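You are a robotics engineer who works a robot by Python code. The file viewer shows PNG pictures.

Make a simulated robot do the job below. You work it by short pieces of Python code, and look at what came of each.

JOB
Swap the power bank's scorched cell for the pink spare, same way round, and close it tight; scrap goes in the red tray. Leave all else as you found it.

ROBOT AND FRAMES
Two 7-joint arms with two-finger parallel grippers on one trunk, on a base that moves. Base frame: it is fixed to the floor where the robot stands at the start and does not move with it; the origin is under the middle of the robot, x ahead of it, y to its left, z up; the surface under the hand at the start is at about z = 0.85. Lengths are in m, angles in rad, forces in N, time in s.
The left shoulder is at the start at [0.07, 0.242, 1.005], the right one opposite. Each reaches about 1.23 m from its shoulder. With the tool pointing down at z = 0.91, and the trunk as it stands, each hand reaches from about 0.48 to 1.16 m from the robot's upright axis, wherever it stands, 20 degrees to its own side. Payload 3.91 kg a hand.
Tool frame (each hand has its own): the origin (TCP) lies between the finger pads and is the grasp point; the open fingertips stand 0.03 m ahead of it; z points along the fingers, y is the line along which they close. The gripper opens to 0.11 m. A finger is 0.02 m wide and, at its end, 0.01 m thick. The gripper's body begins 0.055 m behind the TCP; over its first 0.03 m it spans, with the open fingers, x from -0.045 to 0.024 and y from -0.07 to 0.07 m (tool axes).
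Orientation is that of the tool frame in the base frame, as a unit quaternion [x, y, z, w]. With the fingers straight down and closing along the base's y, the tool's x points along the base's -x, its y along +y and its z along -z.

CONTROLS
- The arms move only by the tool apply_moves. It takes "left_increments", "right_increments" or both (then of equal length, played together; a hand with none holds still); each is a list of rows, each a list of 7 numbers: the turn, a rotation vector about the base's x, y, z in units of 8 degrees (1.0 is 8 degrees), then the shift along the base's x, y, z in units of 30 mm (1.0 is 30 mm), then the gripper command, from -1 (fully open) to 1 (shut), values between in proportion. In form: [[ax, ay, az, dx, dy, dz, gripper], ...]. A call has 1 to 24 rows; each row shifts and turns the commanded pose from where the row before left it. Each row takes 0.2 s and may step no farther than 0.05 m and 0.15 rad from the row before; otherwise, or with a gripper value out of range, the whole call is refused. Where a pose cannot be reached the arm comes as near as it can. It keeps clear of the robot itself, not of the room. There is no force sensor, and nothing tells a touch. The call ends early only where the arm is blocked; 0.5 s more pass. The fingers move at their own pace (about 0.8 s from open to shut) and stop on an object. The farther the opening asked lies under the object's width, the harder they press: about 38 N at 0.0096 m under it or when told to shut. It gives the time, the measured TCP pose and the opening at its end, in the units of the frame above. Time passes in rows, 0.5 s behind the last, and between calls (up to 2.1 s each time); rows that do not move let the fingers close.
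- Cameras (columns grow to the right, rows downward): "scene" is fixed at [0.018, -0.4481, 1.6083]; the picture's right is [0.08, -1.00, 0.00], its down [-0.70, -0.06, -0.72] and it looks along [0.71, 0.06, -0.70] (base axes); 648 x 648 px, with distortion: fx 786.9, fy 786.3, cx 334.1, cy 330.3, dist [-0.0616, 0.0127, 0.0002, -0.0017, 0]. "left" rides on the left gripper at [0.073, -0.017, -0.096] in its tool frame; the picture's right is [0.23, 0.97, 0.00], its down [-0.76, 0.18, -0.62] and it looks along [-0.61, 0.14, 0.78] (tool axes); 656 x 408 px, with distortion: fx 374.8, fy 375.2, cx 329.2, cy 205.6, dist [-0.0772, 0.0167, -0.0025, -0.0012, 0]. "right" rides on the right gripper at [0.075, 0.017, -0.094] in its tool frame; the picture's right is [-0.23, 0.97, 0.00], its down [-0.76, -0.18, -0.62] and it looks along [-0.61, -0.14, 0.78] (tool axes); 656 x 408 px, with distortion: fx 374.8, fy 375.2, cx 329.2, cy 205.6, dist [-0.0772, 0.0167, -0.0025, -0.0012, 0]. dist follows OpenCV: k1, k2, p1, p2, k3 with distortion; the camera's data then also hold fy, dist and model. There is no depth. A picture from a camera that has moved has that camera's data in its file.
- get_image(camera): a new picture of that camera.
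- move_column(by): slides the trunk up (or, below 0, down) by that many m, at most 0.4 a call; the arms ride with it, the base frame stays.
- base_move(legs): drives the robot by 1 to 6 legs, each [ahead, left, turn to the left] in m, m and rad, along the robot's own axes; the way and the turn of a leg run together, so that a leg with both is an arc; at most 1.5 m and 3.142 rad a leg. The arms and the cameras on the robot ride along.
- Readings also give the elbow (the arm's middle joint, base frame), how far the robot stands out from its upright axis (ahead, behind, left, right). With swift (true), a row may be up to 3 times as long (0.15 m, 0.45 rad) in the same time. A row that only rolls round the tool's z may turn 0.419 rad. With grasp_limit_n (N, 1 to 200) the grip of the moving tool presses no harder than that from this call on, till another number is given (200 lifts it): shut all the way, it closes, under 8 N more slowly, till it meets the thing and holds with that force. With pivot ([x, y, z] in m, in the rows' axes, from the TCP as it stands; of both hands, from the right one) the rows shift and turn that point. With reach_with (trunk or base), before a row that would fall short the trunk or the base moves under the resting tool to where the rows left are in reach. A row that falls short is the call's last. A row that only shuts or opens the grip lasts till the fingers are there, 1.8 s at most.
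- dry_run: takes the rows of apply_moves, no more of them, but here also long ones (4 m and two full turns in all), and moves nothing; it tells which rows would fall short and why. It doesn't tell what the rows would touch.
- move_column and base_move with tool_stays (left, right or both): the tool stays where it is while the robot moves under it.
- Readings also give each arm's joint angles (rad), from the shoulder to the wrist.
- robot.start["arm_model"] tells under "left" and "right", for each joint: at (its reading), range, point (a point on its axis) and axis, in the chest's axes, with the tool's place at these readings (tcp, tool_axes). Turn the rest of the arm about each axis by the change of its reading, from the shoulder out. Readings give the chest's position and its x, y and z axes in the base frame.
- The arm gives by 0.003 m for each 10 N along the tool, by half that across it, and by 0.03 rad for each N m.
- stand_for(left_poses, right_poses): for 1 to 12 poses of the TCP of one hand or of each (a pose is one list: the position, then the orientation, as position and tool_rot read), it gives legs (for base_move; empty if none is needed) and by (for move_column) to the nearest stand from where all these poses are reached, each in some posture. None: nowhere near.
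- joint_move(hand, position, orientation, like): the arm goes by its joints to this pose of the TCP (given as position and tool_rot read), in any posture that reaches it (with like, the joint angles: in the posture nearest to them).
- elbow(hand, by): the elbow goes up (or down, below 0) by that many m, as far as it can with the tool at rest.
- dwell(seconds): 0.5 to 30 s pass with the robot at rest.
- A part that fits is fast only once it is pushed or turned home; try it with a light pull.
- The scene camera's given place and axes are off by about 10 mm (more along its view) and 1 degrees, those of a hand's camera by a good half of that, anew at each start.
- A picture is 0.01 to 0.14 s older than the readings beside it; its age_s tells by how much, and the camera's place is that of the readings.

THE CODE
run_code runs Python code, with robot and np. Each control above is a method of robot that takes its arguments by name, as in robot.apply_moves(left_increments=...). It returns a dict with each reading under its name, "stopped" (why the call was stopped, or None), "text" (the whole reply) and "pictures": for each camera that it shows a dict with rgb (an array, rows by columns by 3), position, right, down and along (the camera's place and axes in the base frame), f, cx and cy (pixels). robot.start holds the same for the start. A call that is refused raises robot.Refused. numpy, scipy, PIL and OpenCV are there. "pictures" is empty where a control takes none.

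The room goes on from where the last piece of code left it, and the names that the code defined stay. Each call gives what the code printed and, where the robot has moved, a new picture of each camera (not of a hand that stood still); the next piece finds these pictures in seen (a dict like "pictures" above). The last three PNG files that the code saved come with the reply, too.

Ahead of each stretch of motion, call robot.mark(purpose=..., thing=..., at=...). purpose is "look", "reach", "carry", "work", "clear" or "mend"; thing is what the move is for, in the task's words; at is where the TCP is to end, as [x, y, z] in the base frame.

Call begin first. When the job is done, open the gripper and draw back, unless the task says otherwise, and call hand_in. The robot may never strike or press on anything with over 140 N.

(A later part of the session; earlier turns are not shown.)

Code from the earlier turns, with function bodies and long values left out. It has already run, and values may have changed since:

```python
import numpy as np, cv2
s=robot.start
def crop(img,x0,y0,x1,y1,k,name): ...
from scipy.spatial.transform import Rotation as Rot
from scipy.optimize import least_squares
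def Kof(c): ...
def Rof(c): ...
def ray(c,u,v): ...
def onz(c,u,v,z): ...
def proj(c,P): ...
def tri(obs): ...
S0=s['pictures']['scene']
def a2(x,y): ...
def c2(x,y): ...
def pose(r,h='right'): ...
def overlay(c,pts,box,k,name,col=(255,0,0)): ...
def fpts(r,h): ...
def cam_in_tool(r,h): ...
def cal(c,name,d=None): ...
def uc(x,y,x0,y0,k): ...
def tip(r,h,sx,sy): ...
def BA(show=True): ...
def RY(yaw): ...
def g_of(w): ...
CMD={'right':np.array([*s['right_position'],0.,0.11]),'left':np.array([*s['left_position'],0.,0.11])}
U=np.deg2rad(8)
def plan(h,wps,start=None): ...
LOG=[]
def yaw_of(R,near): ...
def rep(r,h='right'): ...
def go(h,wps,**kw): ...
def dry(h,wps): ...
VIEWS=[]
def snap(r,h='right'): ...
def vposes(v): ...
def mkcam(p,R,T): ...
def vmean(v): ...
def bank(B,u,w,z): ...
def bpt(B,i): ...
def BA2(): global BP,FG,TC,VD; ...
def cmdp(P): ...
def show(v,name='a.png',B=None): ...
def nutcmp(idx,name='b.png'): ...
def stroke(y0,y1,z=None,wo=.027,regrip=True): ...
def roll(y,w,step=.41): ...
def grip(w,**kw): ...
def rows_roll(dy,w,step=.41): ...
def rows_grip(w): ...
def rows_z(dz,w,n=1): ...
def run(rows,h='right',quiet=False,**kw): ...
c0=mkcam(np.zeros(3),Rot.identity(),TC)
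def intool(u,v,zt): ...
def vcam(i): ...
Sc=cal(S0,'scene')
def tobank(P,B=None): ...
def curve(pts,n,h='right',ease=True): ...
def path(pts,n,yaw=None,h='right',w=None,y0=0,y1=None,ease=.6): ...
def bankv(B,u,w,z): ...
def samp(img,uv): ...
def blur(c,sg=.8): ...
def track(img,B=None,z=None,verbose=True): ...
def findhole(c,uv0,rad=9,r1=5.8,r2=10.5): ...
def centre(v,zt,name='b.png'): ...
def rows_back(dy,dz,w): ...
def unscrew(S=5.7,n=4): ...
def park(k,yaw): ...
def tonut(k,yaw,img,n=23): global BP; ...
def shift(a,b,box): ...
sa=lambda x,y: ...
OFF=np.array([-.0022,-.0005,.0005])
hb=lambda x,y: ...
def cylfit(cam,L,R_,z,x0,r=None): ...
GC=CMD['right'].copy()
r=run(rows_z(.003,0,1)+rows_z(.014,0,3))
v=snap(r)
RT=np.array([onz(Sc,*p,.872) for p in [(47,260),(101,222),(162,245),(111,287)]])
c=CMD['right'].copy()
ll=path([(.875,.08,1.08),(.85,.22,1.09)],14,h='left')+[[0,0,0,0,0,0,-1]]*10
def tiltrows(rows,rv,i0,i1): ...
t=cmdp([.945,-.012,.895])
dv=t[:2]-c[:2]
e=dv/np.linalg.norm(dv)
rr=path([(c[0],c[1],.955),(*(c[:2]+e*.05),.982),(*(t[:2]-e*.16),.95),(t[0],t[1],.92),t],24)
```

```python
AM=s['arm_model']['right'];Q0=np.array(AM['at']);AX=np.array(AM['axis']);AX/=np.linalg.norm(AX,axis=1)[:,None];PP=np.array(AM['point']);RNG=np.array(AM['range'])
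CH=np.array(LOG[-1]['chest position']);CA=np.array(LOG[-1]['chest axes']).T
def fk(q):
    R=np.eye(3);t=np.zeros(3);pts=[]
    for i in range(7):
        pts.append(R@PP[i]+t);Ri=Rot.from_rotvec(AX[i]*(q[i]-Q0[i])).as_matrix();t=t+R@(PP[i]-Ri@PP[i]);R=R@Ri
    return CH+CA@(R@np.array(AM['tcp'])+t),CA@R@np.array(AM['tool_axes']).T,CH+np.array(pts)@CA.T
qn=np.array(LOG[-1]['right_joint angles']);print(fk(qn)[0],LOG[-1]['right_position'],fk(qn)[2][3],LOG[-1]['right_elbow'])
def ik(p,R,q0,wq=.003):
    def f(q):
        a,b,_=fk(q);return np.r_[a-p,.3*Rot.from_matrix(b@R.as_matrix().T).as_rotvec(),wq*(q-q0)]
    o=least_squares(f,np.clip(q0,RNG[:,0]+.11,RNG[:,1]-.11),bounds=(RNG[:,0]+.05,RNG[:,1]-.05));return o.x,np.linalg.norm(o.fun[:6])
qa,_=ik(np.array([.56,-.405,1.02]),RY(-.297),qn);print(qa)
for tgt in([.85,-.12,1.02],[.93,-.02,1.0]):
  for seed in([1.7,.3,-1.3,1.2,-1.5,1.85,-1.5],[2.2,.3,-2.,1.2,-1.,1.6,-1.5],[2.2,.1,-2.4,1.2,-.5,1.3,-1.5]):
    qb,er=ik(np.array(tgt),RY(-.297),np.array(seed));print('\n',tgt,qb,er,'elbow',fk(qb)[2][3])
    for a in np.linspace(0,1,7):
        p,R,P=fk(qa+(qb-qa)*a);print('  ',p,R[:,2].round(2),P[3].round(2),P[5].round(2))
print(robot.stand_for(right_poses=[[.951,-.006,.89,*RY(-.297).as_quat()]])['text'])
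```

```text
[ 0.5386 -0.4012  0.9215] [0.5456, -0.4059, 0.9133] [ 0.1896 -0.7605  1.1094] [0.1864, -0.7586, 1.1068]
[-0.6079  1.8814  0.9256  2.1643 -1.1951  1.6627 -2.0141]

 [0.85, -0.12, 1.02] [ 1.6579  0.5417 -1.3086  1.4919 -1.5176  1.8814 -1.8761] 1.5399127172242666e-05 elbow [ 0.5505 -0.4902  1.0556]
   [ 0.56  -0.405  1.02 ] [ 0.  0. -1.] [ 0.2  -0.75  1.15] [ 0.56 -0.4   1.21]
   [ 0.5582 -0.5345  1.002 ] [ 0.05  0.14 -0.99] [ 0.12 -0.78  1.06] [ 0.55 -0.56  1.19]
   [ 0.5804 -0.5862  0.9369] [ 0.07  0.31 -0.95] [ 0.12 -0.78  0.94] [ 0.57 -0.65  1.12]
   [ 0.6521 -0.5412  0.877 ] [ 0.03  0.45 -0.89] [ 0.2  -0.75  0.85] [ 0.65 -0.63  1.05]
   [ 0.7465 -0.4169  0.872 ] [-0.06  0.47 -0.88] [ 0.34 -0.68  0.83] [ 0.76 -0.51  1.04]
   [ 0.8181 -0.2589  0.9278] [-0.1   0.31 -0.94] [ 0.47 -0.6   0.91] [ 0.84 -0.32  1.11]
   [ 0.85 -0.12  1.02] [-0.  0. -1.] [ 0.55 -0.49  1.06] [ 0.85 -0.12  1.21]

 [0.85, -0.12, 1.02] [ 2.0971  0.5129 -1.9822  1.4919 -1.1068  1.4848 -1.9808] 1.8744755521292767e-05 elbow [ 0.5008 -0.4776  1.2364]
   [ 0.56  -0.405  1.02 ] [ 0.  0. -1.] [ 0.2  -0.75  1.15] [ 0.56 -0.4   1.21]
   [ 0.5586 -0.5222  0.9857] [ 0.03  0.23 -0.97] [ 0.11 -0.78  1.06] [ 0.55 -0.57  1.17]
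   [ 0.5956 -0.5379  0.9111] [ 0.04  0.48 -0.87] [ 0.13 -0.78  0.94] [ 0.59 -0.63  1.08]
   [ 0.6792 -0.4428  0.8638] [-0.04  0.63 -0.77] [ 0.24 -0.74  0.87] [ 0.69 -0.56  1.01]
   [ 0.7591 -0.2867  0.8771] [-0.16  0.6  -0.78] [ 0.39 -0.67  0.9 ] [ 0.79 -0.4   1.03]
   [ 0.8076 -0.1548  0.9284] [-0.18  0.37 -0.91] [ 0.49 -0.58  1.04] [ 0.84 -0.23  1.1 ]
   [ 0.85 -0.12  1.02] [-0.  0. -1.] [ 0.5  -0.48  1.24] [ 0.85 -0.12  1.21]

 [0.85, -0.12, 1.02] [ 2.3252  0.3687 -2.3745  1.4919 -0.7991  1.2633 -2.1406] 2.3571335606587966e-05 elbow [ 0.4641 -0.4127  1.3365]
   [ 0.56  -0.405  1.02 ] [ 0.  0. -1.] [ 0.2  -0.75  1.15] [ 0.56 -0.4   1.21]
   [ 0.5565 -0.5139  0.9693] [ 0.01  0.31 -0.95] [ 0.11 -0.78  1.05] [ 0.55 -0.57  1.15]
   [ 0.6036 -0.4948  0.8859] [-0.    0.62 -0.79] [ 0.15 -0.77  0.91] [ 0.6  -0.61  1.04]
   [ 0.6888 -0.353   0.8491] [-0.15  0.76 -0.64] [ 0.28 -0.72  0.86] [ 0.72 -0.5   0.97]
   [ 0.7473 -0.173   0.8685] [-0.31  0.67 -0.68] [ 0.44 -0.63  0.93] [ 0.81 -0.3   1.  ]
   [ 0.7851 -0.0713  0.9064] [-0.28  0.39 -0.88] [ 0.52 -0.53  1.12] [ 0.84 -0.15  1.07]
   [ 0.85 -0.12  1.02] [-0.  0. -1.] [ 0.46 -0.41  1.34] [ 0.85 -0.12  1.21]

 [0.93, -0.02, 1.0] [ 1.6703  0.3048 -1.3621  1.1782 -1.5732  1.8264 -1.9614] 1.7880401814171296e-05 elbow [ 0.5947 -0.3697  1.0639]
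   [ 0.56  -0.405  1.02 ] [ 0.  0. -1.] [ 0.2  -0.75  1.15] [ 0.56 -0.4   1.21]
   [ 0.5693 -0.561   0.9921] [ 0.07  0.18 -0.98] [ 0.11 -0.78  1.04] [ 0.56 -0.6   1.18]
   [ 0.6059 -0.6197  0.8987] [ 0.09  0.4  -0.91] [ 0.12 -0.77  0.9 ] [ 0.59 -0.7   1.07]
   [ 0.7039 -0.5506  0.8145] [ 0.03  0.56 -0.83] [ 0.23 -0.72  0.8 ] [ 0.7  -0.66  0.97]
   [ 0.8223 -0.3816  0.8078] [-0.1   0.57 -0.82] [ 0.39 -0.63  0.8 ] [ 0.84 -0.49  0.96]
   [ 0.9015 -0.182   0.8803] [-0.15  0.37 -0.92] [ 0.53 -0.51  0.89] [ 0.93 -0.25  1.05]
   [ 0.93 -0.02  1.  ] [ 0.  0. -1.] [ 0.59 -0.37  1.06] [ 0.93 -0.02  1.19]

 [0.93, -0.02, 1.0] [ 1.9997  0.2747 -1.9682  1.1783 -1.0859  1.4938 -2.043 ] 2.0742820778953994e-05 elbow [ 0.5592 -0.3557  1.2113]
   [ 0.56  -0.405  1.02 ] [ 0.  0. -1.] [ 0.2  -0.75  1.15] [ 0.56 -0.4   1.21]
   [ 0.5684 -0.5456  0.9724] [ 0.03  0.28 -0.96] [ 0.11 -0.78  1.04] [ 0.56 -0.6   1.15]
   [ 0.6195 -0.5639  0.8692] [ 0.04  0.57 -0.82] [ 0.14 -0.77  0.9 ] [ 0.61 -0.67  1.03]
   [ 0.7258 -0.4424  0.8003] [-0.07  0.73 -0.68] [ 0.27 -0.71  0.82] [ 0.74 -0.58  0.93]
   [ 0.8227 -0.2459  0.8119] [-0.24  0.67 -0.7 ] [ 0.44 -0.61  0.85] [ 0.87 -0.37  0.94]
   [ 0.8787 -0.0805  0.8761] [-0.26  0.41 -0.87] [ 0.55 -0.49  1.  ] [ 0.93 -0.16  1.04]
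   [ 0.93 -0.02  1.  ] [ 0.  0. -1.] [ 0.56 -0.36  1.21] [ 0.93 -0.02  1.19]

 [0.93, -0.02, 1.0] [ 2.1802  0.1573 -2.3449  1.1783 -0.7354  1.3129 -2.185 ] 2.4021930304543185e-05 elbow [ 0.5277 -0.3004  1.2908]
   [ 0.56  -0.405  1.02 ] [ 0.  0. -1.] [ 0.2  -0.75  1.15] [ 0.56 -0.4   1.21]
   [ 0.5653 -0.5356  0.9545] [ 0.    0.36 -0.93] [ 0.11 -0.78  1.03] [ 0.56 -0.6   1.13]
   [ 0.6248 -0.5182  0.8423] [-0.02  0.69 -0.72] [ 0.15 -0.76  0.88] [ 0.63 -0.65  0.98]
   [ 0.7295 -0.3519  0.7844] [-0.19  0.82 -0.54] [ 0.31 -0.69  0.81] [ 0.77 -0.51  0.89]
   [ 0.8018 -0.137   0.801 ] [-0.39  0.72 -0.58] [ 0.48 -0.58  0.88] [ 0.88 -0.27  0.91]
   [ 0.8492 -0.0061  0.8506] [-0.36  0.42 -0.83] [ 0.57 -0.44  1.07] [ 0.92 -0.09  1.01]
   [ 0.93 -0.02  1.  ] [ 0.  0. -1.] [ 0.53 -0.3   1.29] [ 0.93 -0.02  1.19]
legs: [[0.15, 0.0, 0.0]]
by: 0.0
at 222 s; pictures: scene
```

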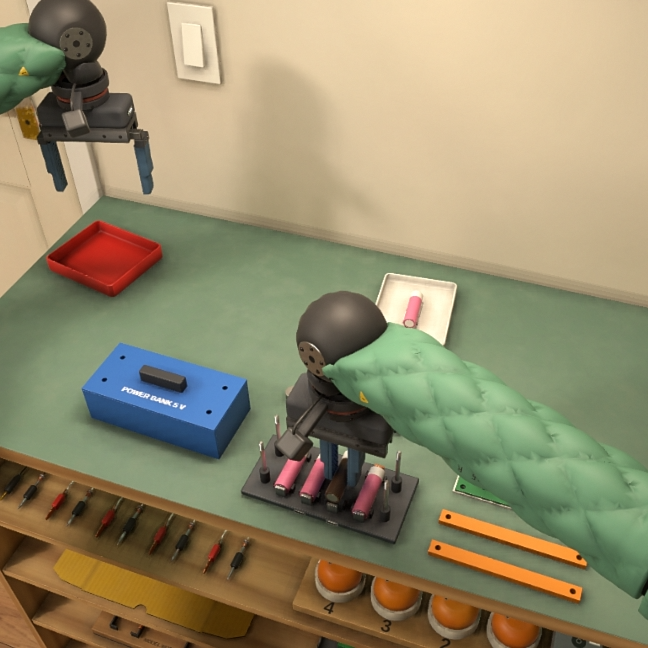

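```python
A=np.array([.56,-.41,1.04]);qa,_=ik(A,RY(-.297),qn);print(qa)
def flip(q): q=q.copy();q[0]+=np.pi;q[1]=np.pi-q[1];q[2]-=np.pi;return q
for tgt in([.56,-.41,1.04],[.6,-.41,1.04],[.65,-.41,1.04],[.65,-.36,1.04],[.7,-.36,1.04]):
  for q3 in(-1.9,-2.2):
    sd=flip(qa);sd[2]=q3;sd[0]=2.2
    def f(q):
        a,b,_=fk(q);return np.r_[a-tgt,.3*Rot.from_matrix(b@RY(-.297).as_matrix().T).as_rotvec(),.1*(q[2]-q3)]
    qb=least_squares(f,sd).x
    T_=[fk(qa+(qb-qa)*a) for a in np.linspace(0,1,21)];P=np.array([x[0] for x in T_])
    dv=np.array(tgt)-A;L=np.linalg.norm(dv)+1e-9;sL=np.clip((P-A)@dv/L**2,0,1);dev=np.linalg.norm(P-A-sL[:,None]*dv,axis=1).max()
    print(tgt,qb.round(2),'dev %.3f minz %.3f tilt %.2f elbow minz %.2f'%(dev,P[:,2].min(),max(np.arccos(-x[1][2,2]) for x in T_),min(x[2][3][2] for x in T_)))
for nm,p in dict(NR=[.509,-.455,.95],FL=[.592,-.326,.95],bar=[.455,-.586,.883],sheet=[.56,-.622,.88],cover=[.652,-.176,.94],spare=[.866,-.485,.89],tray=[.951,-.006,.89]).items():
  for q3 in(-1.5,-1.9,-2.3):
    def f(q):
        a,b,_=fk(q);return np.r_[a-p,.3*Rot.from_matrix(b@RY(-1.87).as_matrix().T).as_rotvec(),.1*(q[2]-q3)]
    qb=least_squares(f,[2.,1.2,q3,2.,-1.3,1.6,-.4]).x;print(nm,qb.round(2),fk(qb)[2][3].round(2))
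```

```text
[-0.5873  1.8842  0.9388  2.1434 -1.1728  1.6929 -2.026 ]
code56:12: RuntimeWarning: invalid value encountered in arccos
  print(tgt,qb.round(2),'dev %.3f minz %.3f tilt %.2f elbow minz %.2f'%(dev,P[:,2].min(),max(np.arccos(-x[1][2,2]) for x in T_),min(x[2][3][2] for x in T_)))
[0.56, -0.41, 1.04] [ 2.29  1.3  -1.9   2.14 -1.21  1.78 -1.99] dev 0.125 minz 0.990 tilt nan elbow minz 1.01
[0.56, -0.41, 1.04] [ 2.55  1.26 -2.2   2.14 -1.17  1.69 -2.03] dev 0.121 minz 0.981 tilt nan elbow minz 1.01
[0.6, -0.41, 1.04] [ 2.26  1.24 -1.9   2.06 -1.23  1.75 -2.03] dev 0.129 minz 0.980 tilt nan elbow minz 1.00
[0.6, -0.41, 1.04] [ 2.51  1.2  -2.2   2.06 -1.18  1.66 -2.07] dev 0.125 minz 0.970 tilt nan elbow minz 1.00
[0.65, -0.41, 1.04] [ 2.21  1.17 -1.9   1.96 -1.25  1.73 -2.08] dev 0.138 minz 0.967 tilt nan elbow minz 0.99
[0.65, -0.41, 1.04] [ 2.45  1.12 -2.2   1.96 -1.18  1.62 -2.12] dev 0.132 minz 0.955 tilt nan elbow minz 0.99
[0.65, -0.36, 1.04] [ 2.21  1.1  -1.9   1.98 -1.22  1.69 -1.99] dev 0.128 minz 0.963 tilt nan elbow minz 0.98
[0.65, -0.36, 1.04] [ 2.45  1.05 -2.2   1.98 -1.14  1.56 -2.04] dev 0.123 minz 0.952 tilt nan elbow minz 0.98
[0.7, -0.36, 1.04] [ 2.17  1.04 -1.9   1.87 -1.23  1.67 -2.05] dev 0.141 minz 0.949 tilt nan elbow minz 0.97
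[0.7, -0.36, 1.04] [ 2.4   0.98 -2.2   1.87 -1.14  1.54 -2.1 ] dev 0.135 minz 0.937 tilt nan elbow minz 0.97
NR [ 1.8   1.5  -1.5   2.27 -1.36  1.79 -0.47] [ 0.15 -0.78  1.02]
NR [ 2.19  1.49 -1.9   2.28 -1.35  1.76 -0.48] [ 0.14 -0.78  1.04]
NR [ 2.57  1.47 -2.3   2.28 -1.33  1.72 -0.49] [ 0.14 -0.78  1.06]
FL [ 1.77  1.18 -1.5   2.19 -1.36  1.73 -0.24] [ 0.31 -0.73  1.05]
FL [ 2.11  1.16 -1.9   2.19 -1.3   1.59 -0.28] [ 0.29 -0.72  1.12]
FL [ 2.44  1.08 -2.3   2.19 -1.22  1.42 -0.33] [ 0.27 -0.71  1.2 ]
bar [ 1.67  1.77 -1.5   2.24 -1.48  1.71 -0.8 ] [-0.   -0.78  1.  ]
bar [ 2.13  1.79 -1.9   2.24 -1.52  1.81 -0.79] [ 0.01 -0.78  0.95]
bar [ 2.63  1.86 -2.3   2.24 -1.58  1.97 -0.79] [ 0.03 -0.77  0.88]
sheet [ 1.63  1.6  -1.5   2.01 -1.52  1.69 -0.87] [ 0.09 -0.78  1.01]
sheet [ 2.04  1.61 -1.9   2.01 -1.52  1.71 -0.86] [ 0.09 -0.78  1.  ]
sheet [ 2.46  1.61 -2.3   2.01 -1.54  1.73 -0.86] [ 0.09 -0.78  0.99]
cover [ 1.73  0.86 -1.5   2.07 -1.39  1.69 -0.05] [ 0.45 -0.63  1.07]
cover [ 2.06  0.83 -1.9   2.07 -1.27  1.46 -0.11] [ 0.42 -0.62  1.18]
cover [ 2.37  0.7  -2.3   2.07 -1.09  1.19 -0.22] [ 0.39 -0.57  1.3 ]
spare [ 1.62  0.98 -1.5   1.43 -1.56  1.68 -0.82] [ 0.4  -0.67  1.02]
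spare [ 1.88  0.96 -1.9   1.43 -1.38  1.52 -0.83] [ 0.4  -0.66  1.1 ]
spare [ 2.12  0.87 -2.3   1.43 -1.18  1.35 -0.89] [ 0.4  -0.64  1.18]
tray [ 1.62  0.29 -1.5   1.15 -1.56  1.67 -0.41] [ 0.6  -0.36  1.03]
tray [ 1.83  0.26 -1.9   1.15 -1.23  1.45 -0.45] [ 0.59 -0.35  1.13]
tray [ 2.03  0.15 -2.3   1.15 -0.85  1.24 -0.57] [ 0.57 -0.29  1.22]
at 222 s; pictures: none, as the robot has not moved
```

```python
B_=np.array([.60,-.41,1.05])
def f(q):
    a,b,_=fk(q);return np.r_[a-B_,.3*Rot.from_matrix(b@RY(-.297).as_matrix().T).as_rotvec(),.1*(q[2]+1.65)]
qb=least_squares(f,[2.,1.2,-1.6,2.,-1.3,1.6,-2.]).x;qa,_=ik(np.array([.555,-.42,1.05]),RY(-.297),qn)
P=np.array([fk(qa+(qb-qa)*a)[0] for a in np.linspace(0,1,21)]);print(qb,P.min(0),P.max(0))
c=CMD['right'].copy()
rr=path([(c[0],c[1],.975),(.557,-.42,1.05)],10)
ll=path([(.875,.08,1.08),(.85,.22,1.09)],10,h='left')
def run2(ll,rr,**kw):
    r=robot.apply_moves(left_increments=[[float(x) for x in q] for q in ll],right_increments=[[float(x) for x in q] for q in rr],**kw);LOG.append(r)
    for h,a in(('left',np.array(ll)),('right',np.array(rr))):
        CMD[h][:3]+=a[:,3:6].sum(0)*.03;CMD[h][3]+=a[:,2].sum()*U;CMD[h][4]=(1-a[-1,6])*.055;rep(r,h)
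    if r['stopped']: print(r['text']);raise RuntimeError('stopped')
    return r
robot.mark(purpose="carry",thing="scorched cell to the red tray",at=[.951,-.006,.89])
r=run2(ll,rr)
r=robot.joint_move(hand='right',position=[float(x) for x in B_],orientation=[float(x) for x in RY(-.297).as_quat()],like=[float(x) for x in qb]);LOG.append(r)
CMD['right'][:4]=[*B_,-.297];rep(r);print(r['text']);v=snap(r)
```

```text
[ 2.0586  1.2495 -1.65    2.0535 -1.2497  1.835  -2.0035] [ 0.5169 -0.532   0.9949] [ 0.6    -0.41    1.0522]
t 224.9 stop None left pos [0.8497 0.223  1.0915] err [-0.0003  0.003   0.0015] yaw 0.002 (cmd 0.000) z-axis [-0.002  0.002 -1.   ] w 0.1101 q [1.895, 0.682, -1.527, 1.482, -1.342, 1.833, -2.307]
t 224.9 stop None right pos [ 0.5544 -0.4204  1.0514] err [-0.0026 -0.0004  0.0014] yaw -0.291 (cmd -0.312) z-axis [-0.004   0.0006 -1.    ] w 0.017 q [-0.565, 1.859, 0.96, 2.15, -1.162, 1.735, -2.032]
Traceback (most recent call last):
  File "code57", line 18, in <module>
    r=robot.joint_move(hand='right',position=[float(x) for x in B_],orientation=[float(x) for x in RY(-.297).as_quat()],like=[float(x) for x in qb]);LOG.append(r)
Refused: it found no way there; nothing moved
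at 225 s; pictures: scene, right, left
```

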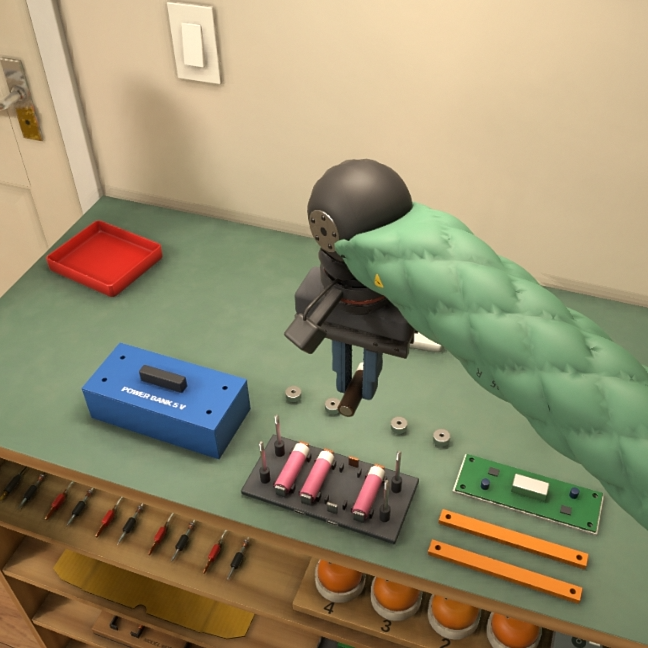

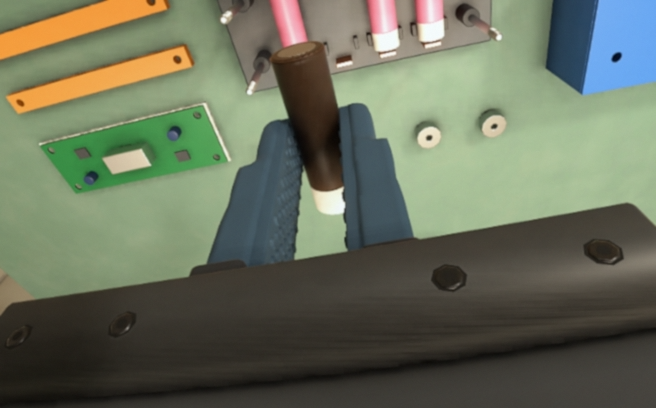

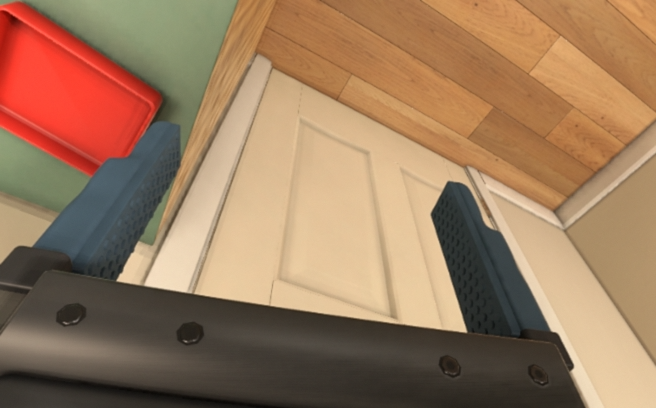

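```python
qa=np.array(LOG[-1]['right_joint angles']);CH=np.array(LOG[-1]['chest position']);CA=np.array(LOG[-1]['chest axes']).T
print(fk(qa)[0],LOG[-1]['right_position'])
cands=[]
for B_ in([.57,-.42,1.035],[.58,-.45,1.035],[.6,-.45,1.03],[.58,-.48,1.035],[.62,-.48,1.03]):
  for q3 in(-1.3,-1.6):
    B_=np.array(B_)
    def f(q):
        a,b,_=fk(q);return np.r_[a-B_,.3*Rot.from_matrix(b@RY(-.297).as_matrix().T).as_rotvec(),.1*(q[2]-q3)]
    qb=least_squares(f,[2.,1.2,-1.6,2.,-1.3,1.6,-2.]).x
    T_=[fk(qa+(qb-qa)*a) for a in np.linspace(0,1,21)];P=np.array([x[0] for x in T_])
    print(B_,qb.round(2),'sink %.3f'%(B_[2]-P[:,2].min()),P.min(0),'elbow z %.2f'%min(x[2][3][2] for x in T_));cands.append((B_,qb))
```

```text
[ 0.5475 -0.4143  1.0591] [0.5544, -0.4204, 1.0514]
[ 0.57  -0.42   1.035] [ 1.74  1.31 -1.3   2.12 -1.29  1.91 -1.98] sink 0.029 [ 0.5055 -0.5221  1.0056] elbow z 1.00
[ 0.57  -0.42   1.035] [ 2.01  1.32 -1.6   2.12 -1.26  1.84 -2.  ] sink 0.034 [ 0.5062 -0.5207  1.001 ] elbow z 1.01
[ 0.58  -0.45   1.035] [ 1.73  1.34 -1.3   2.08 -1.32  1.92 -2.05] sink 0.027 [ 0.5091 -0.5335  1.0075] elbow z 1.00
[ 0.58  -0.45   1.035] [ 2.    1.34 -1.6   2.08 -1.29  1.86 -2.07] sink 0.033 [ 0.5092 -0.5322  1.0022] elbow z 1.01
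[ 0.6  -0.45  1.03] [ 1.72  1.31 -1.3   2.04 -1.34  1.91 -2.07] sink 0.029 [ 0.5147 -0.5388  1.0006] elbow z 1.00
[ 0.6  -0.45  1.03] [ 1.98  1.32 -1.6   2.04 -1.31  1.84 -2.09] sink 0.035 [ 0.5146 -0.5364  0.9951] elbow z 1.01
[ 0.58  -0.48   1.035] [ 1.73  1.37 -1.3   2.05 -1.33  1.93 -2.12] sink 0.024 [ 0.5102 -0.5442  1.0112] elbow z 1.01
[ 0.58  -0.48   1.035] [ 2.    1.38 -1.6   2.05 -1.31  1.88 -2.13] sink 0.029 [ 0.5095 -0.5428  1.0056] elbow z 1.01
[ 0.62 -0.48  1.03] [ 1.7   1.31 -1.3   1.97 -1.37  1.92 -2.14] sink 0.030 [ 0.5208 -0.5549  1.0001] elbow z 1.00
[ 0.62 -0.48  1.03] [ 1.96  1.32 -1.6   1.97 -1.34  1.85 -2.16] sink 0.036 [ 0.5205 -0.551   0.9937] elbow z 1.01
at 225 s; pictures: none, as the robot has not moved
```

```python
B_=np.array([.58,-.425,1.035]);q3=-1.45
qb=least_squares(f,[2.,1.2,-1.6,2.,-1.3,1.6,-2.]).x;print(qb)
r=robot.joint_move(hand='right',position=[float(x) for x in B_],orientation=[float(x) for x in RY(-.297).as_quat()],like=[float(x) for x in qb]);LOG.append(r)
CMD['right'][:4]=[*B_,-.297];rep(r);print(r['text']);v=snap(r);print(vmean(v)[0]-B_)
```

```text
[ 1.8674  1.3112 -1.45    2.0979 -1.2881  1.8779 -2.0084]
Traceback (most recent call last):
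  File "code59", line 4, in <module>
    r=robot.joint_move(hand='right',position=[float(x) for x in B_],orientation=[float(x) for x in RY(-.297).as_quat()],like=[float(x) for x in qb]);LOG.append(r)
Refused: it found no way there; nothing moved
at 225 s; pictures: scene
```

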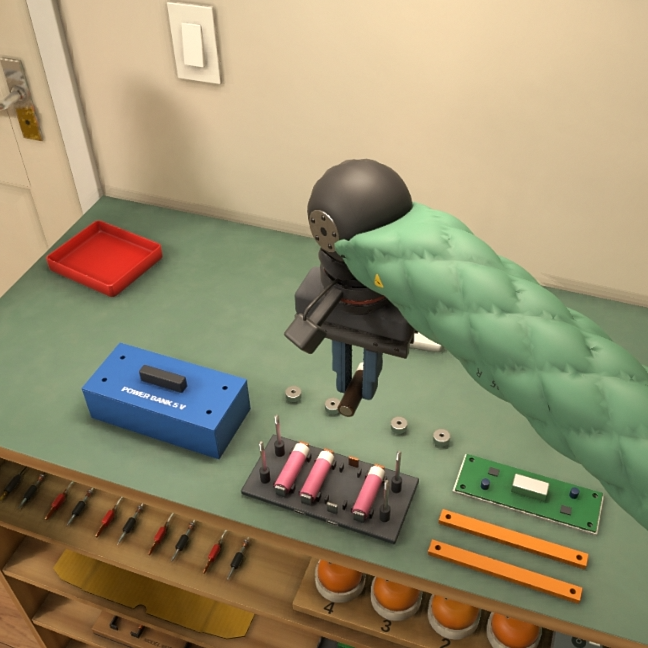

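```python
done=False
for B_,q3 in(([.60,-.46,1.02],-1.9),([.60,-.50,1.03],-1.6),([.58,-.54,1.03],-1.6),([.56,-.58,1.03],-1.4)):
    B_=np.array(B_);qb=least_squares(f,[2.,1.2,-1.6,2.,-1.3,1.6,-2.]).x
    T_=[fk(qa+(qb-qa)*a) for a in np.linspace(0,1,21)];P=np.array([x[0] for x in T_])
    print(B_,qb.round(2),P.min(0),'tilt %.2f'%max(np.arccos(min(1,-x[1][2,2])) for x in T_))
    try:
        r=robot.joint_move(hand='right',position=[float(x) for x in B_],orientation=[float(x) for x in RY(-.297).as_quat()],like=[float(x) for x in qb]);LOG.append(r);done=True;break
    except robot.Refused as ex: print('refused',ex)
if done:
    CMD['right'][:4]=[*B_,-.297];rep(r);print(r['text']);v=snap(r);print(vmean(v)[0]-B_)
```

```text
[ 0.6  -0.46  1.02] [ 2.22  1.32 -1.9   2.04 -1.29  1.77 -2.12] [ 0.5154 -0.5354  0.9837] tilt 0.20
refused it found no way there; nothing moved
[ 0.6  -0.5   1.03] [ 1.98  1.37 -1.6   2.   -1.34  1.87 -2.19] [ 0.516  -0.5548  1.0006] tilt 0.15
refused it found no way there; nothing moved
[ 0.58 -0.54  1.03] [ 1.99  1.44 -1.6   1.99 -1.35  1.9  -2.26] [ 0.5115 -0.5697  1.0092] tilt 0.11
t 236.0 stop None right pos [ 0.5806 -0.5404  1.0288] err [ 0.0006 -0.0004 -0.0012] yaw -0.303 (cmd -0.297) z-axis [-0.0053  0.0049 -1.    ] w 0.017 q [2.154, 1.44, -1.747, 2.005, -1.326, 1.895, -2.239]
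t: 236.0
left_position: [0.8498, 0.2226, 1.0914]
left_tool_rot: [0.0, 1.0, 0.001, -0.001]
left_width: 0.1101
left_joint angles: [1.904, 0.682, -1.538, 1.478, -1.335, 1.829, -2.309]
left_elbow: [0.4876, 0.5566, 1.1479]
right_position: [0.5806, -0.5404, 1.0288]
right_tool_rot: [0.151, 0.989, 0.002, -0.003]
right_width: 0.017
right_joint angles: [2.154, 1.44, -1.747, 2.005, -1.326, 1.895, -2.239]
right_elbow: [0.164, -0.776, 1.0564]
trunk travel left (down, up): [-0.45, 0.49]
robot x, y, heading: [0.0004, -0.0005, 0.001]
stands out: [0.912, 0.27, 0.637, 0.859]
chest position: [0.0092, -0.0027, 1.0034]
chest axes: [[1.0, 0.0, -0.0083], [0.0, 1.0, 0.0022], [0.0083, -0.0022, 1.0]]
view 47 cam in tool [ 0.0763  0.0177 -0.0945]
[ 0.      0.0001 -0.001 ]
at 236 s; pictures: scene, right
```

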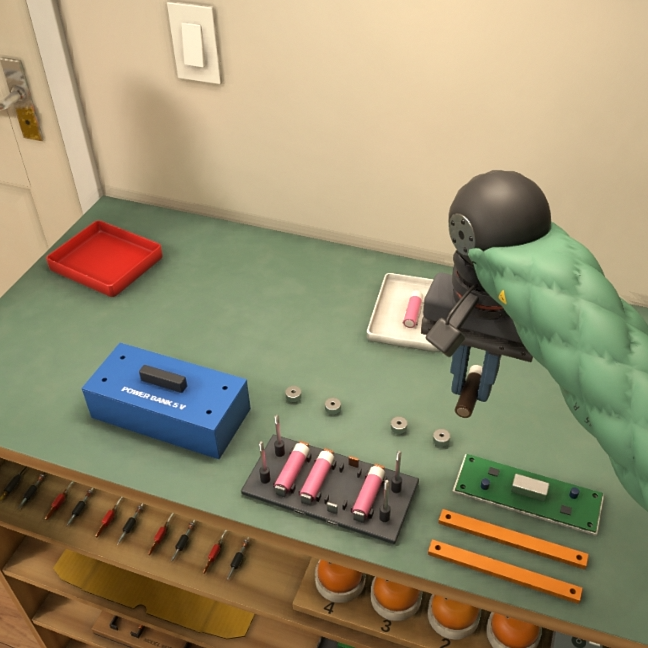

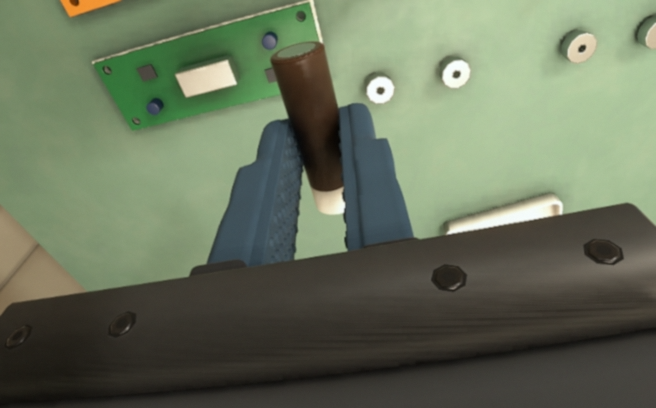

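```python
OFF_OLD=OFF.copy();YO_OLD=.02;OFF=np.array([0,0,-.0005]);YO=-.003
c=CMD['right'].copy();t=cmdp([.951,-.006,.90]);dv=t[:2]-c[:2];e=dv/np.linalg.norm(dv)
rr=path([(*(t[:2]-e*.10),.975),(t[0],t[1],.935),t],22,yaw=-.45)
dr=robot.dry_run(right_increments=rr);print(dr['text']);assert 'every row' in dr['text']
r=run(rr);v=snap(r)
H=vcam(len(VIEWS)-1)
```

```text
every row is in reach
t 241.5 stop None right pos [ 0.9492 -0.0073  0.9007] err [-0.0018 -0.0013  0.0002] yaw -0.450 (cmd -0.450) z-axis [-0.0004 -0.0019 -1.    ] w 0.017 q [1.812, 0.291, -1.803, 1.187, -1.304, 1.506, -1.833]
view 48 cam in tool [ 0.0726  0.0177 -0.0938]
at 242 s; pictures: scene, right
```

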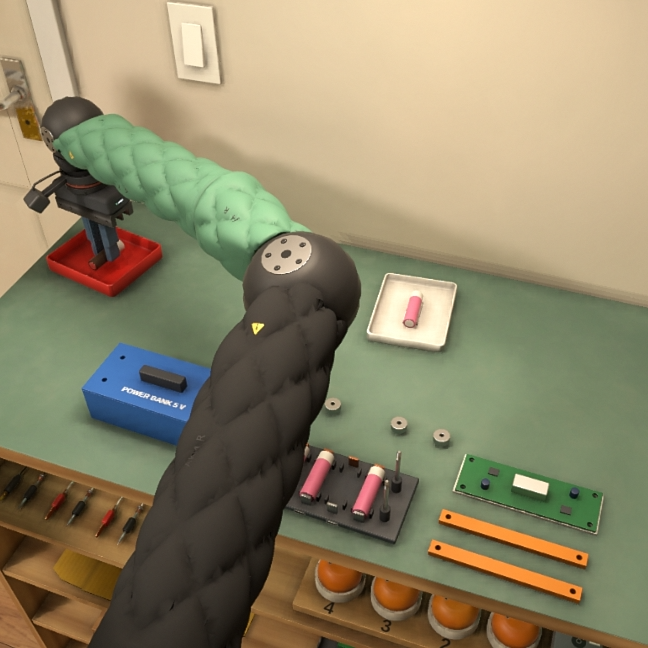

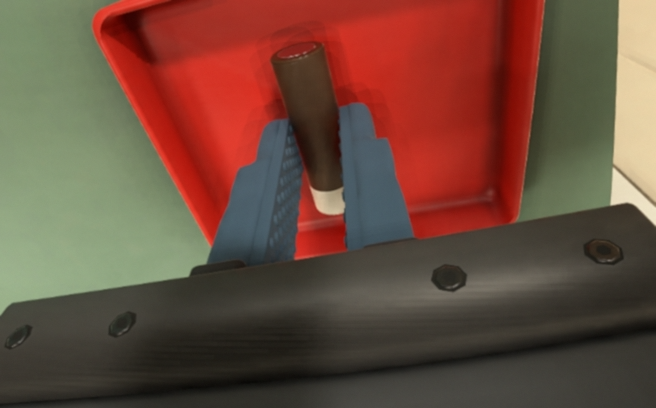

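```python
print('wall',[onz(Sc,*p,.85) for p in[(200,216),(430,264),(620,302)]])
r=run(rows_z(-.008,0,2)+rows_z(-.0035,0,2));v=snap(r);print(vmean(v)[0]-CMD['right'][:3])
c=CMD['right'].copy()
robot.mark(purpose="clear",thing="scorched cell in the red tray",at=[float(c[0]),float(c[1]),.93])
r=run(rows_grip(.032),quiet=True)
t=cmdp([.866,-.4848,.915]);dv=t[:2]-c[:2];e=dv/np.linalg.norm(dv)
robot.mark(purpose="reach",thing="pink spare cell",at=[.866,-.485,.89])
rr=path([(c[0],c[1],.925),(*(c[:2]+e*.06+[-.01,0]),.955),(*(t[:2]-e*.08+[-.012,0]),.955),t],19,yaw=-.151,y0=3)
dr=robot.dry_run(right_increments=rr);assert 'every row' in dr['text'],dr['text']
r=run(rr);v=snap(r)
crop(v['c']['rgb'],180,0,480,270,5,'b.png');crop(v['s']['rgb'],35,205,175,305,6,'a.png');print(vmean(v)[0]-CMD['right'][:3])
```

```text
wall [array([ 1.0912, -0.1248,  0.85  ]), array([ 0.9858, -0.5124,  0.85  ]), array([ 0.9147, -0.7952,  0.85  ])]
t 242.5 stop None right pos [ 0.9506 -0.0063  0.8915] err [-0.0004 -0.0003  0.0025] yaw -0.450 (cmd -0.450) z-axis [-0.0004 -0.0019 -1.    ] w 0.017 q [1.803, 0.29, -1.805, 1.187, -1.309, 1.497, -1.833]
view 49 cam in tool [ 0.0744  0.0174 -0.0924]
[-0.0002 -0.0002  0.0016]
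t 248.4 stop None right pos [ 0.8665 -0.4856  0.9135] err [ 0.0005 -0.0008 -0.002 ] yaw -0.158 (cmd -0.151) z-axis [-0.004   0.0003 -1.    ] w 0.0318 q [1.887, 0.972, -1.838, 1.45, -1.4, 1.581, -2.529]
view 50 cam in tool [ 0.0757  0.0185 -0.0941]
[ 0.0003  0.0001 -0.0019]
at 248 s; pictures: scene, right, b.png, a.png
```

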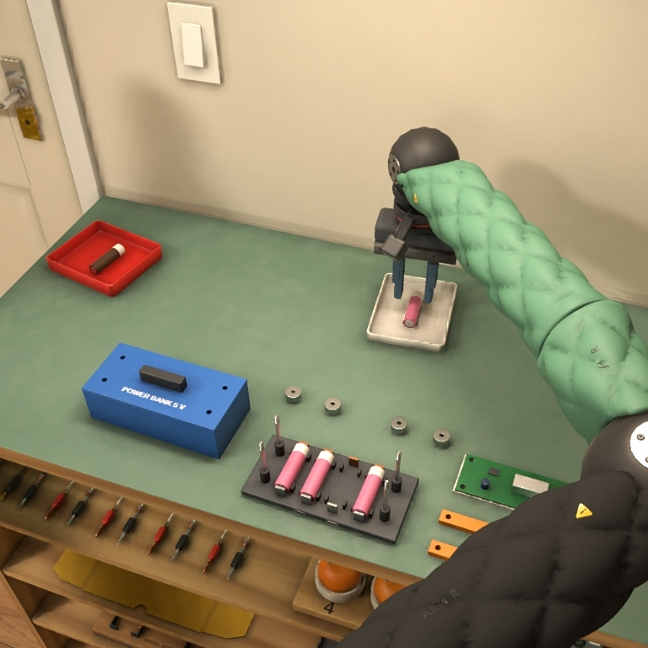

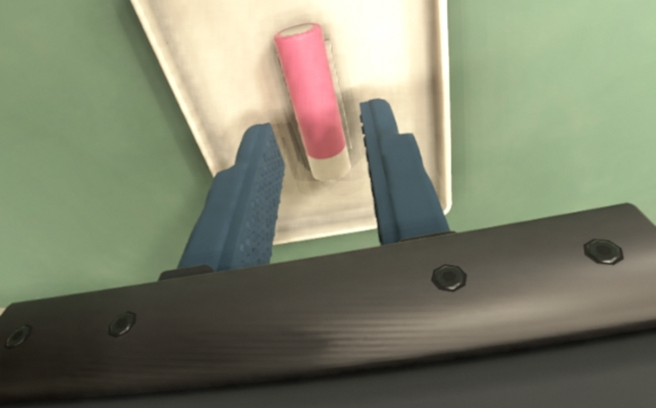

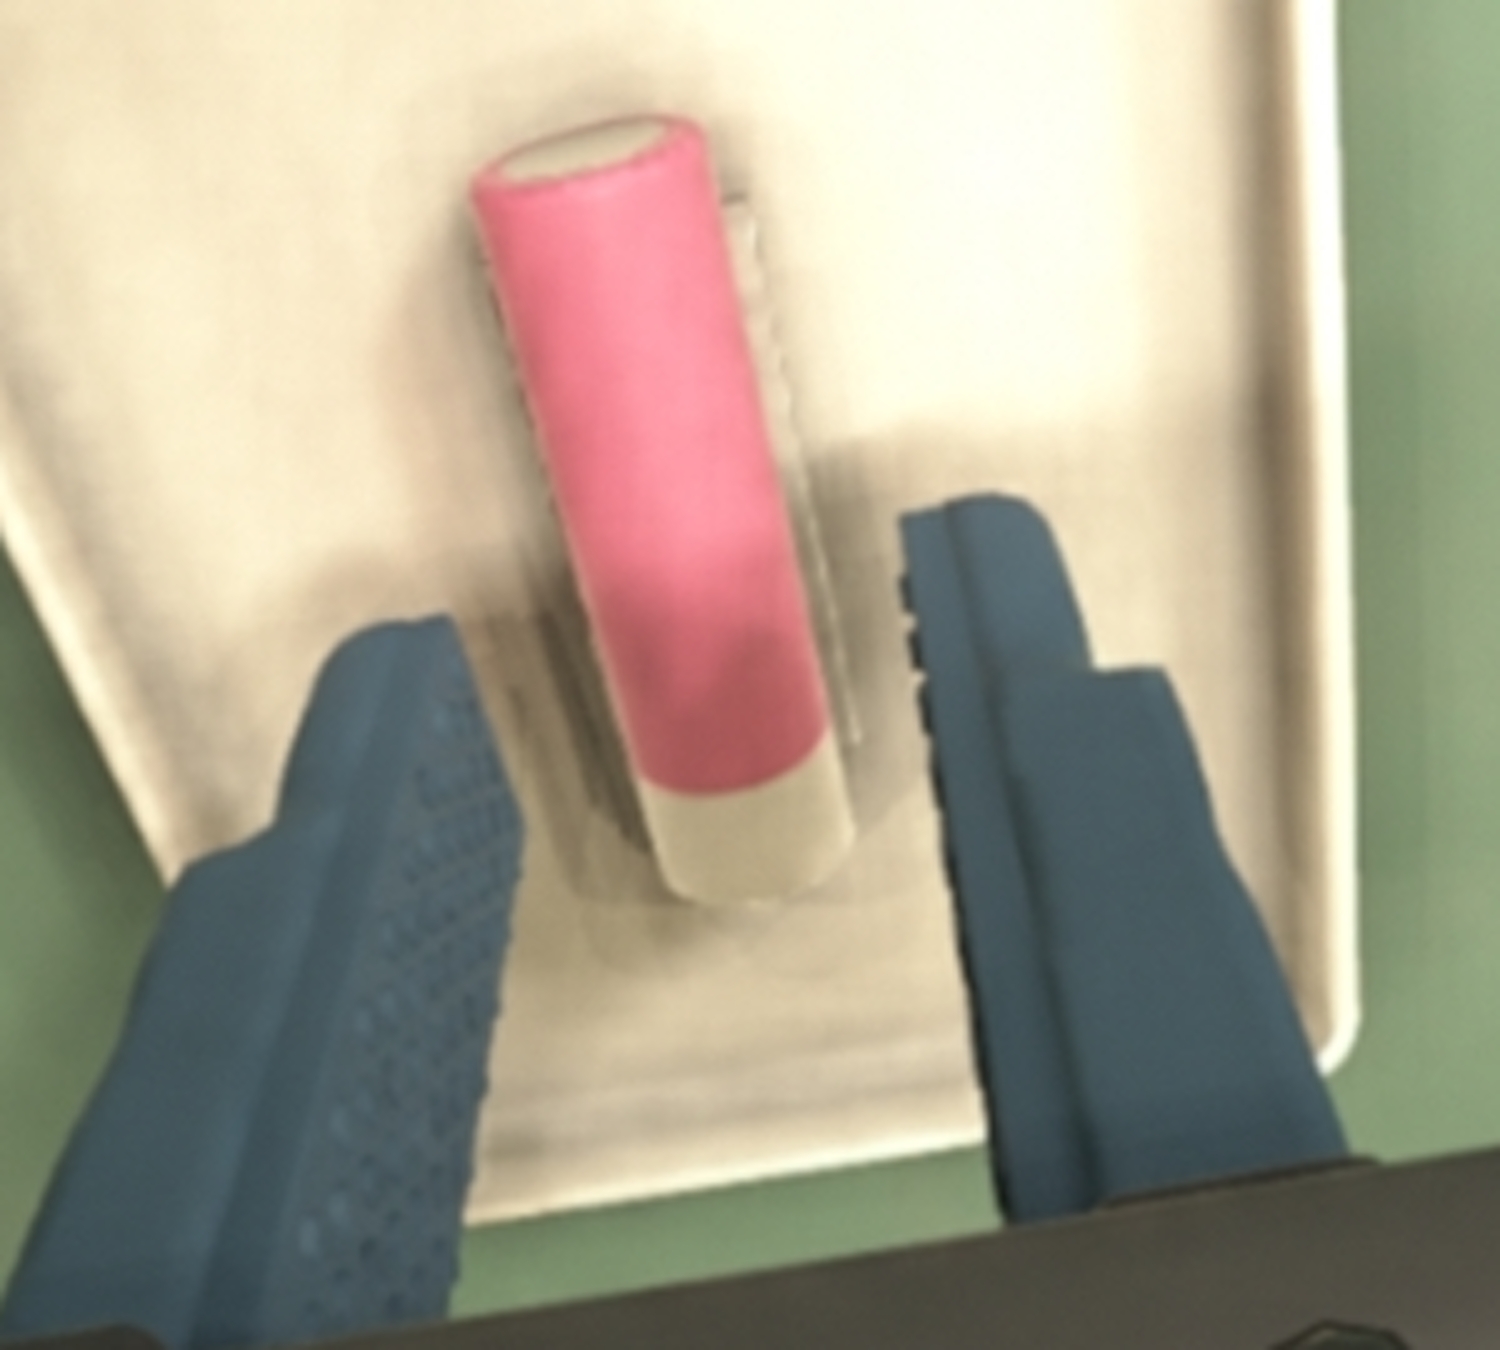

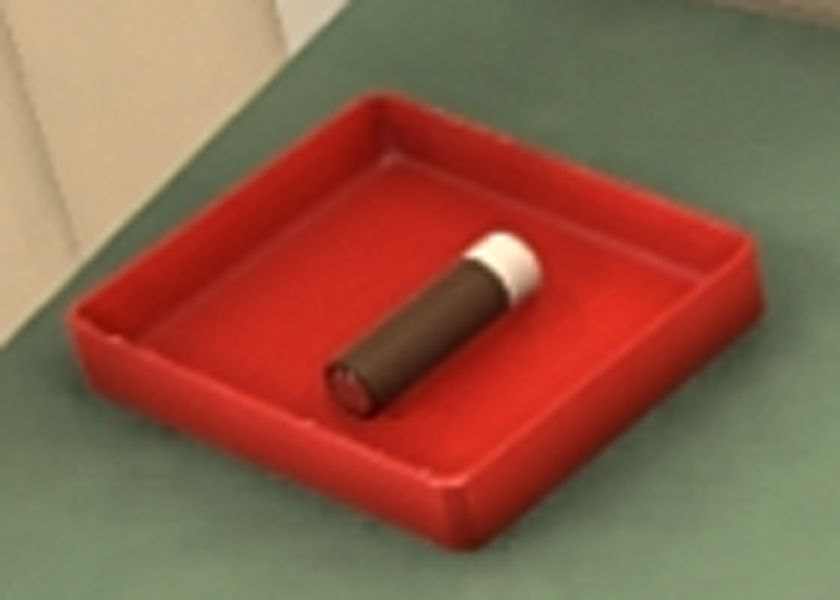

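```python
zT=vmean(VIEWS[50])[0][2]
for zc in(.862,.863,.864):
    zt=zT-zc
    print(zc,cylfit(c0,[hb(*p) for p in[(471,195),(550,470),(638,775),(664,875)]],[hb(*p) for p in[(706,145),(765,420),(826,725)]],zt,(0,0,0)))
    print([intool(*hb(*p),zt-.009) for p in[(585,178),(733,792),(752,907)]])
print('old in hand',cylfit(c0,[hb(*p) for p in[(449,305),(530,560),(650,935),(678,1030)]],[hb(*p) for p in[(724,230),(760,390),(790,530)]],.0272,(0,0,0)))
print([intool(*hb(*p),.0272-.009) for p in[(588,285),(745,954),(765,1073)]])
Sg=cal(VIEWS[49]['s'],'scene')
print(tri([(Sc,*uc(415,478,350,255,7)),(vcam(50),*hb(580,148))]))
```

```text
0.862 (array([ 0.    , -0.0018,  0.0516]), np.float64(0.01978752328818483), np.float64(0.008981636275631723), array([ 0.09, -0.  , -0.15,  0.06,  0.02,  0.1 , -0.12]))
[array([ 0.0342, -0.0004,  0.0426]), array([-0.0176, -0.0017,  0.0426]), array([-0.0298, -0.0028,  0.0426])]
0.863 (array([ 0.    , -0.0016,  0.0506]), np.float64(0.019787523304250373), np.float64(0.008921507772609673), array([ 0.09, -0.  , -0.15,  0.06,  0.02,  0.1 , -0.12]))
[array([ 0.0344, -0.0002,  0.0416]), array([-0.017 , -0.0016,  0.0416]), array([-0.0291, -0.0027,  0.0416])]
0.864 (array([ 0.    , -0.0015,  0.0496]), np.float64(0.01978752327484307), np.float64(0.008861379269794526), array([ 0.09, -0.  , -0.15,  0.06,  0.02,  0.1 , -0.12]))
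[array([ 0.0346, -0.0001,  0.0406]), array([-0.0164, -0.0015,  0.0406]), array([-0.0284, -0.0025,  0.0406])]
old in hand (array([-0.    ,  0.0001,  0.0272]), np.float64(0.004121334879147825), np.float64(0.009191954180499687), array([ 0.04,  0.  , -0.1 ,  0.06,  0.05,  0.03, -0.08]))
[array([0.0336, 0.0013, 0.0182]), array([-0.0174, -0.0007,  0.0182]), array([-0.0293, -0.0018,  0.0182])]
(array([ 0.8316, -0.48  ,  0.8639]), [array([ 0.2, -0. ]), array([ 0.7, -0.4])])
at 248 s; pictures: none, as the robot has not moved
```

```python
d=RY(-.158).apply([.0008,-.0017,0]);dz=.8892-zT
rows=[[0,0,-.009/U,d[0]/2/.03,d[1]/2/.03,dz*.3/.03,g_of(.03)]]*2+rows_z(dz*.4,.028,2)
r=run(rows+rows_grip(0),grasp_limit_n=30);v=snap(r);print(vmean(v)[0]-CMD['right'][:3])
c=CMD['right'].copy()
slot=GC[:3]+np.array([-.0015,-.0003,.001]);t=cmdp(slot+[0,0,.017]);dv=t[:2]-c[:2];e=dv/np.linalg.norm(dv);print(slot)
assert .015<r['right_width']<.0185
robot.mark(purpose="carry",thing="pink spare cell to the empty cradle",at=[float(x) for x in cmdp(slot)])
rr=path([(c[0],c[1],.92),(*(c[:2]+e*.06),.955),(*(t[:2]-e*.05),.972),(t[0],t[1],.945),t],20,yaw=-.293-YO,y0=3,y1=16)
dr=robot.dry_run(right_increments=rr);assert 'every row' in dr['text'],dr['text']
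r=run(rr);v=snap(r);print(vmean(v)[0]-CMD['right'][:3])
crop(v['c']['rgb'],180,0,480,270,5,'b.png');crop(v['s']['rgb'],265,425,405,535,8,'a.png')
```

```text
t 250.5 stop None right pos [ 0.8652 -0.4853  0.8902] err [ 0.0003  0.0011 -0.0009] yaw -0.174 (cmd -0.169) z-axis [ 0.0005  0.006  -1.    ] w 0.0165 q [1.859, 0.983, -1.838, 1.461, -1.412, 1.552, -2.51]
view 51 cam in tool [ 0.0746  0.0165 -0.0954]
[ 0.0004  0.0008 -0.0003]
[ 0.5465 -0.4062  0.8965]
t 254.9 stop None right pos [ 0.5467 -0.4044  0.9148] err [0.0002 0.0018 0.0008] yaw -0.287 (cmd -0.290) z-axis [-0.0037  0.0026 -1.    ] w 0.0165 q [1.993, 1.382, -1.791, 2.276, -1.386, 1.665, -1.96]
view 52 cam in tool [ 0.0754  0.0161 -0.0931]
[-0.0002  0.0013  0.0003]
at 255 s; pictures: scene, right, b.png, a.png
```

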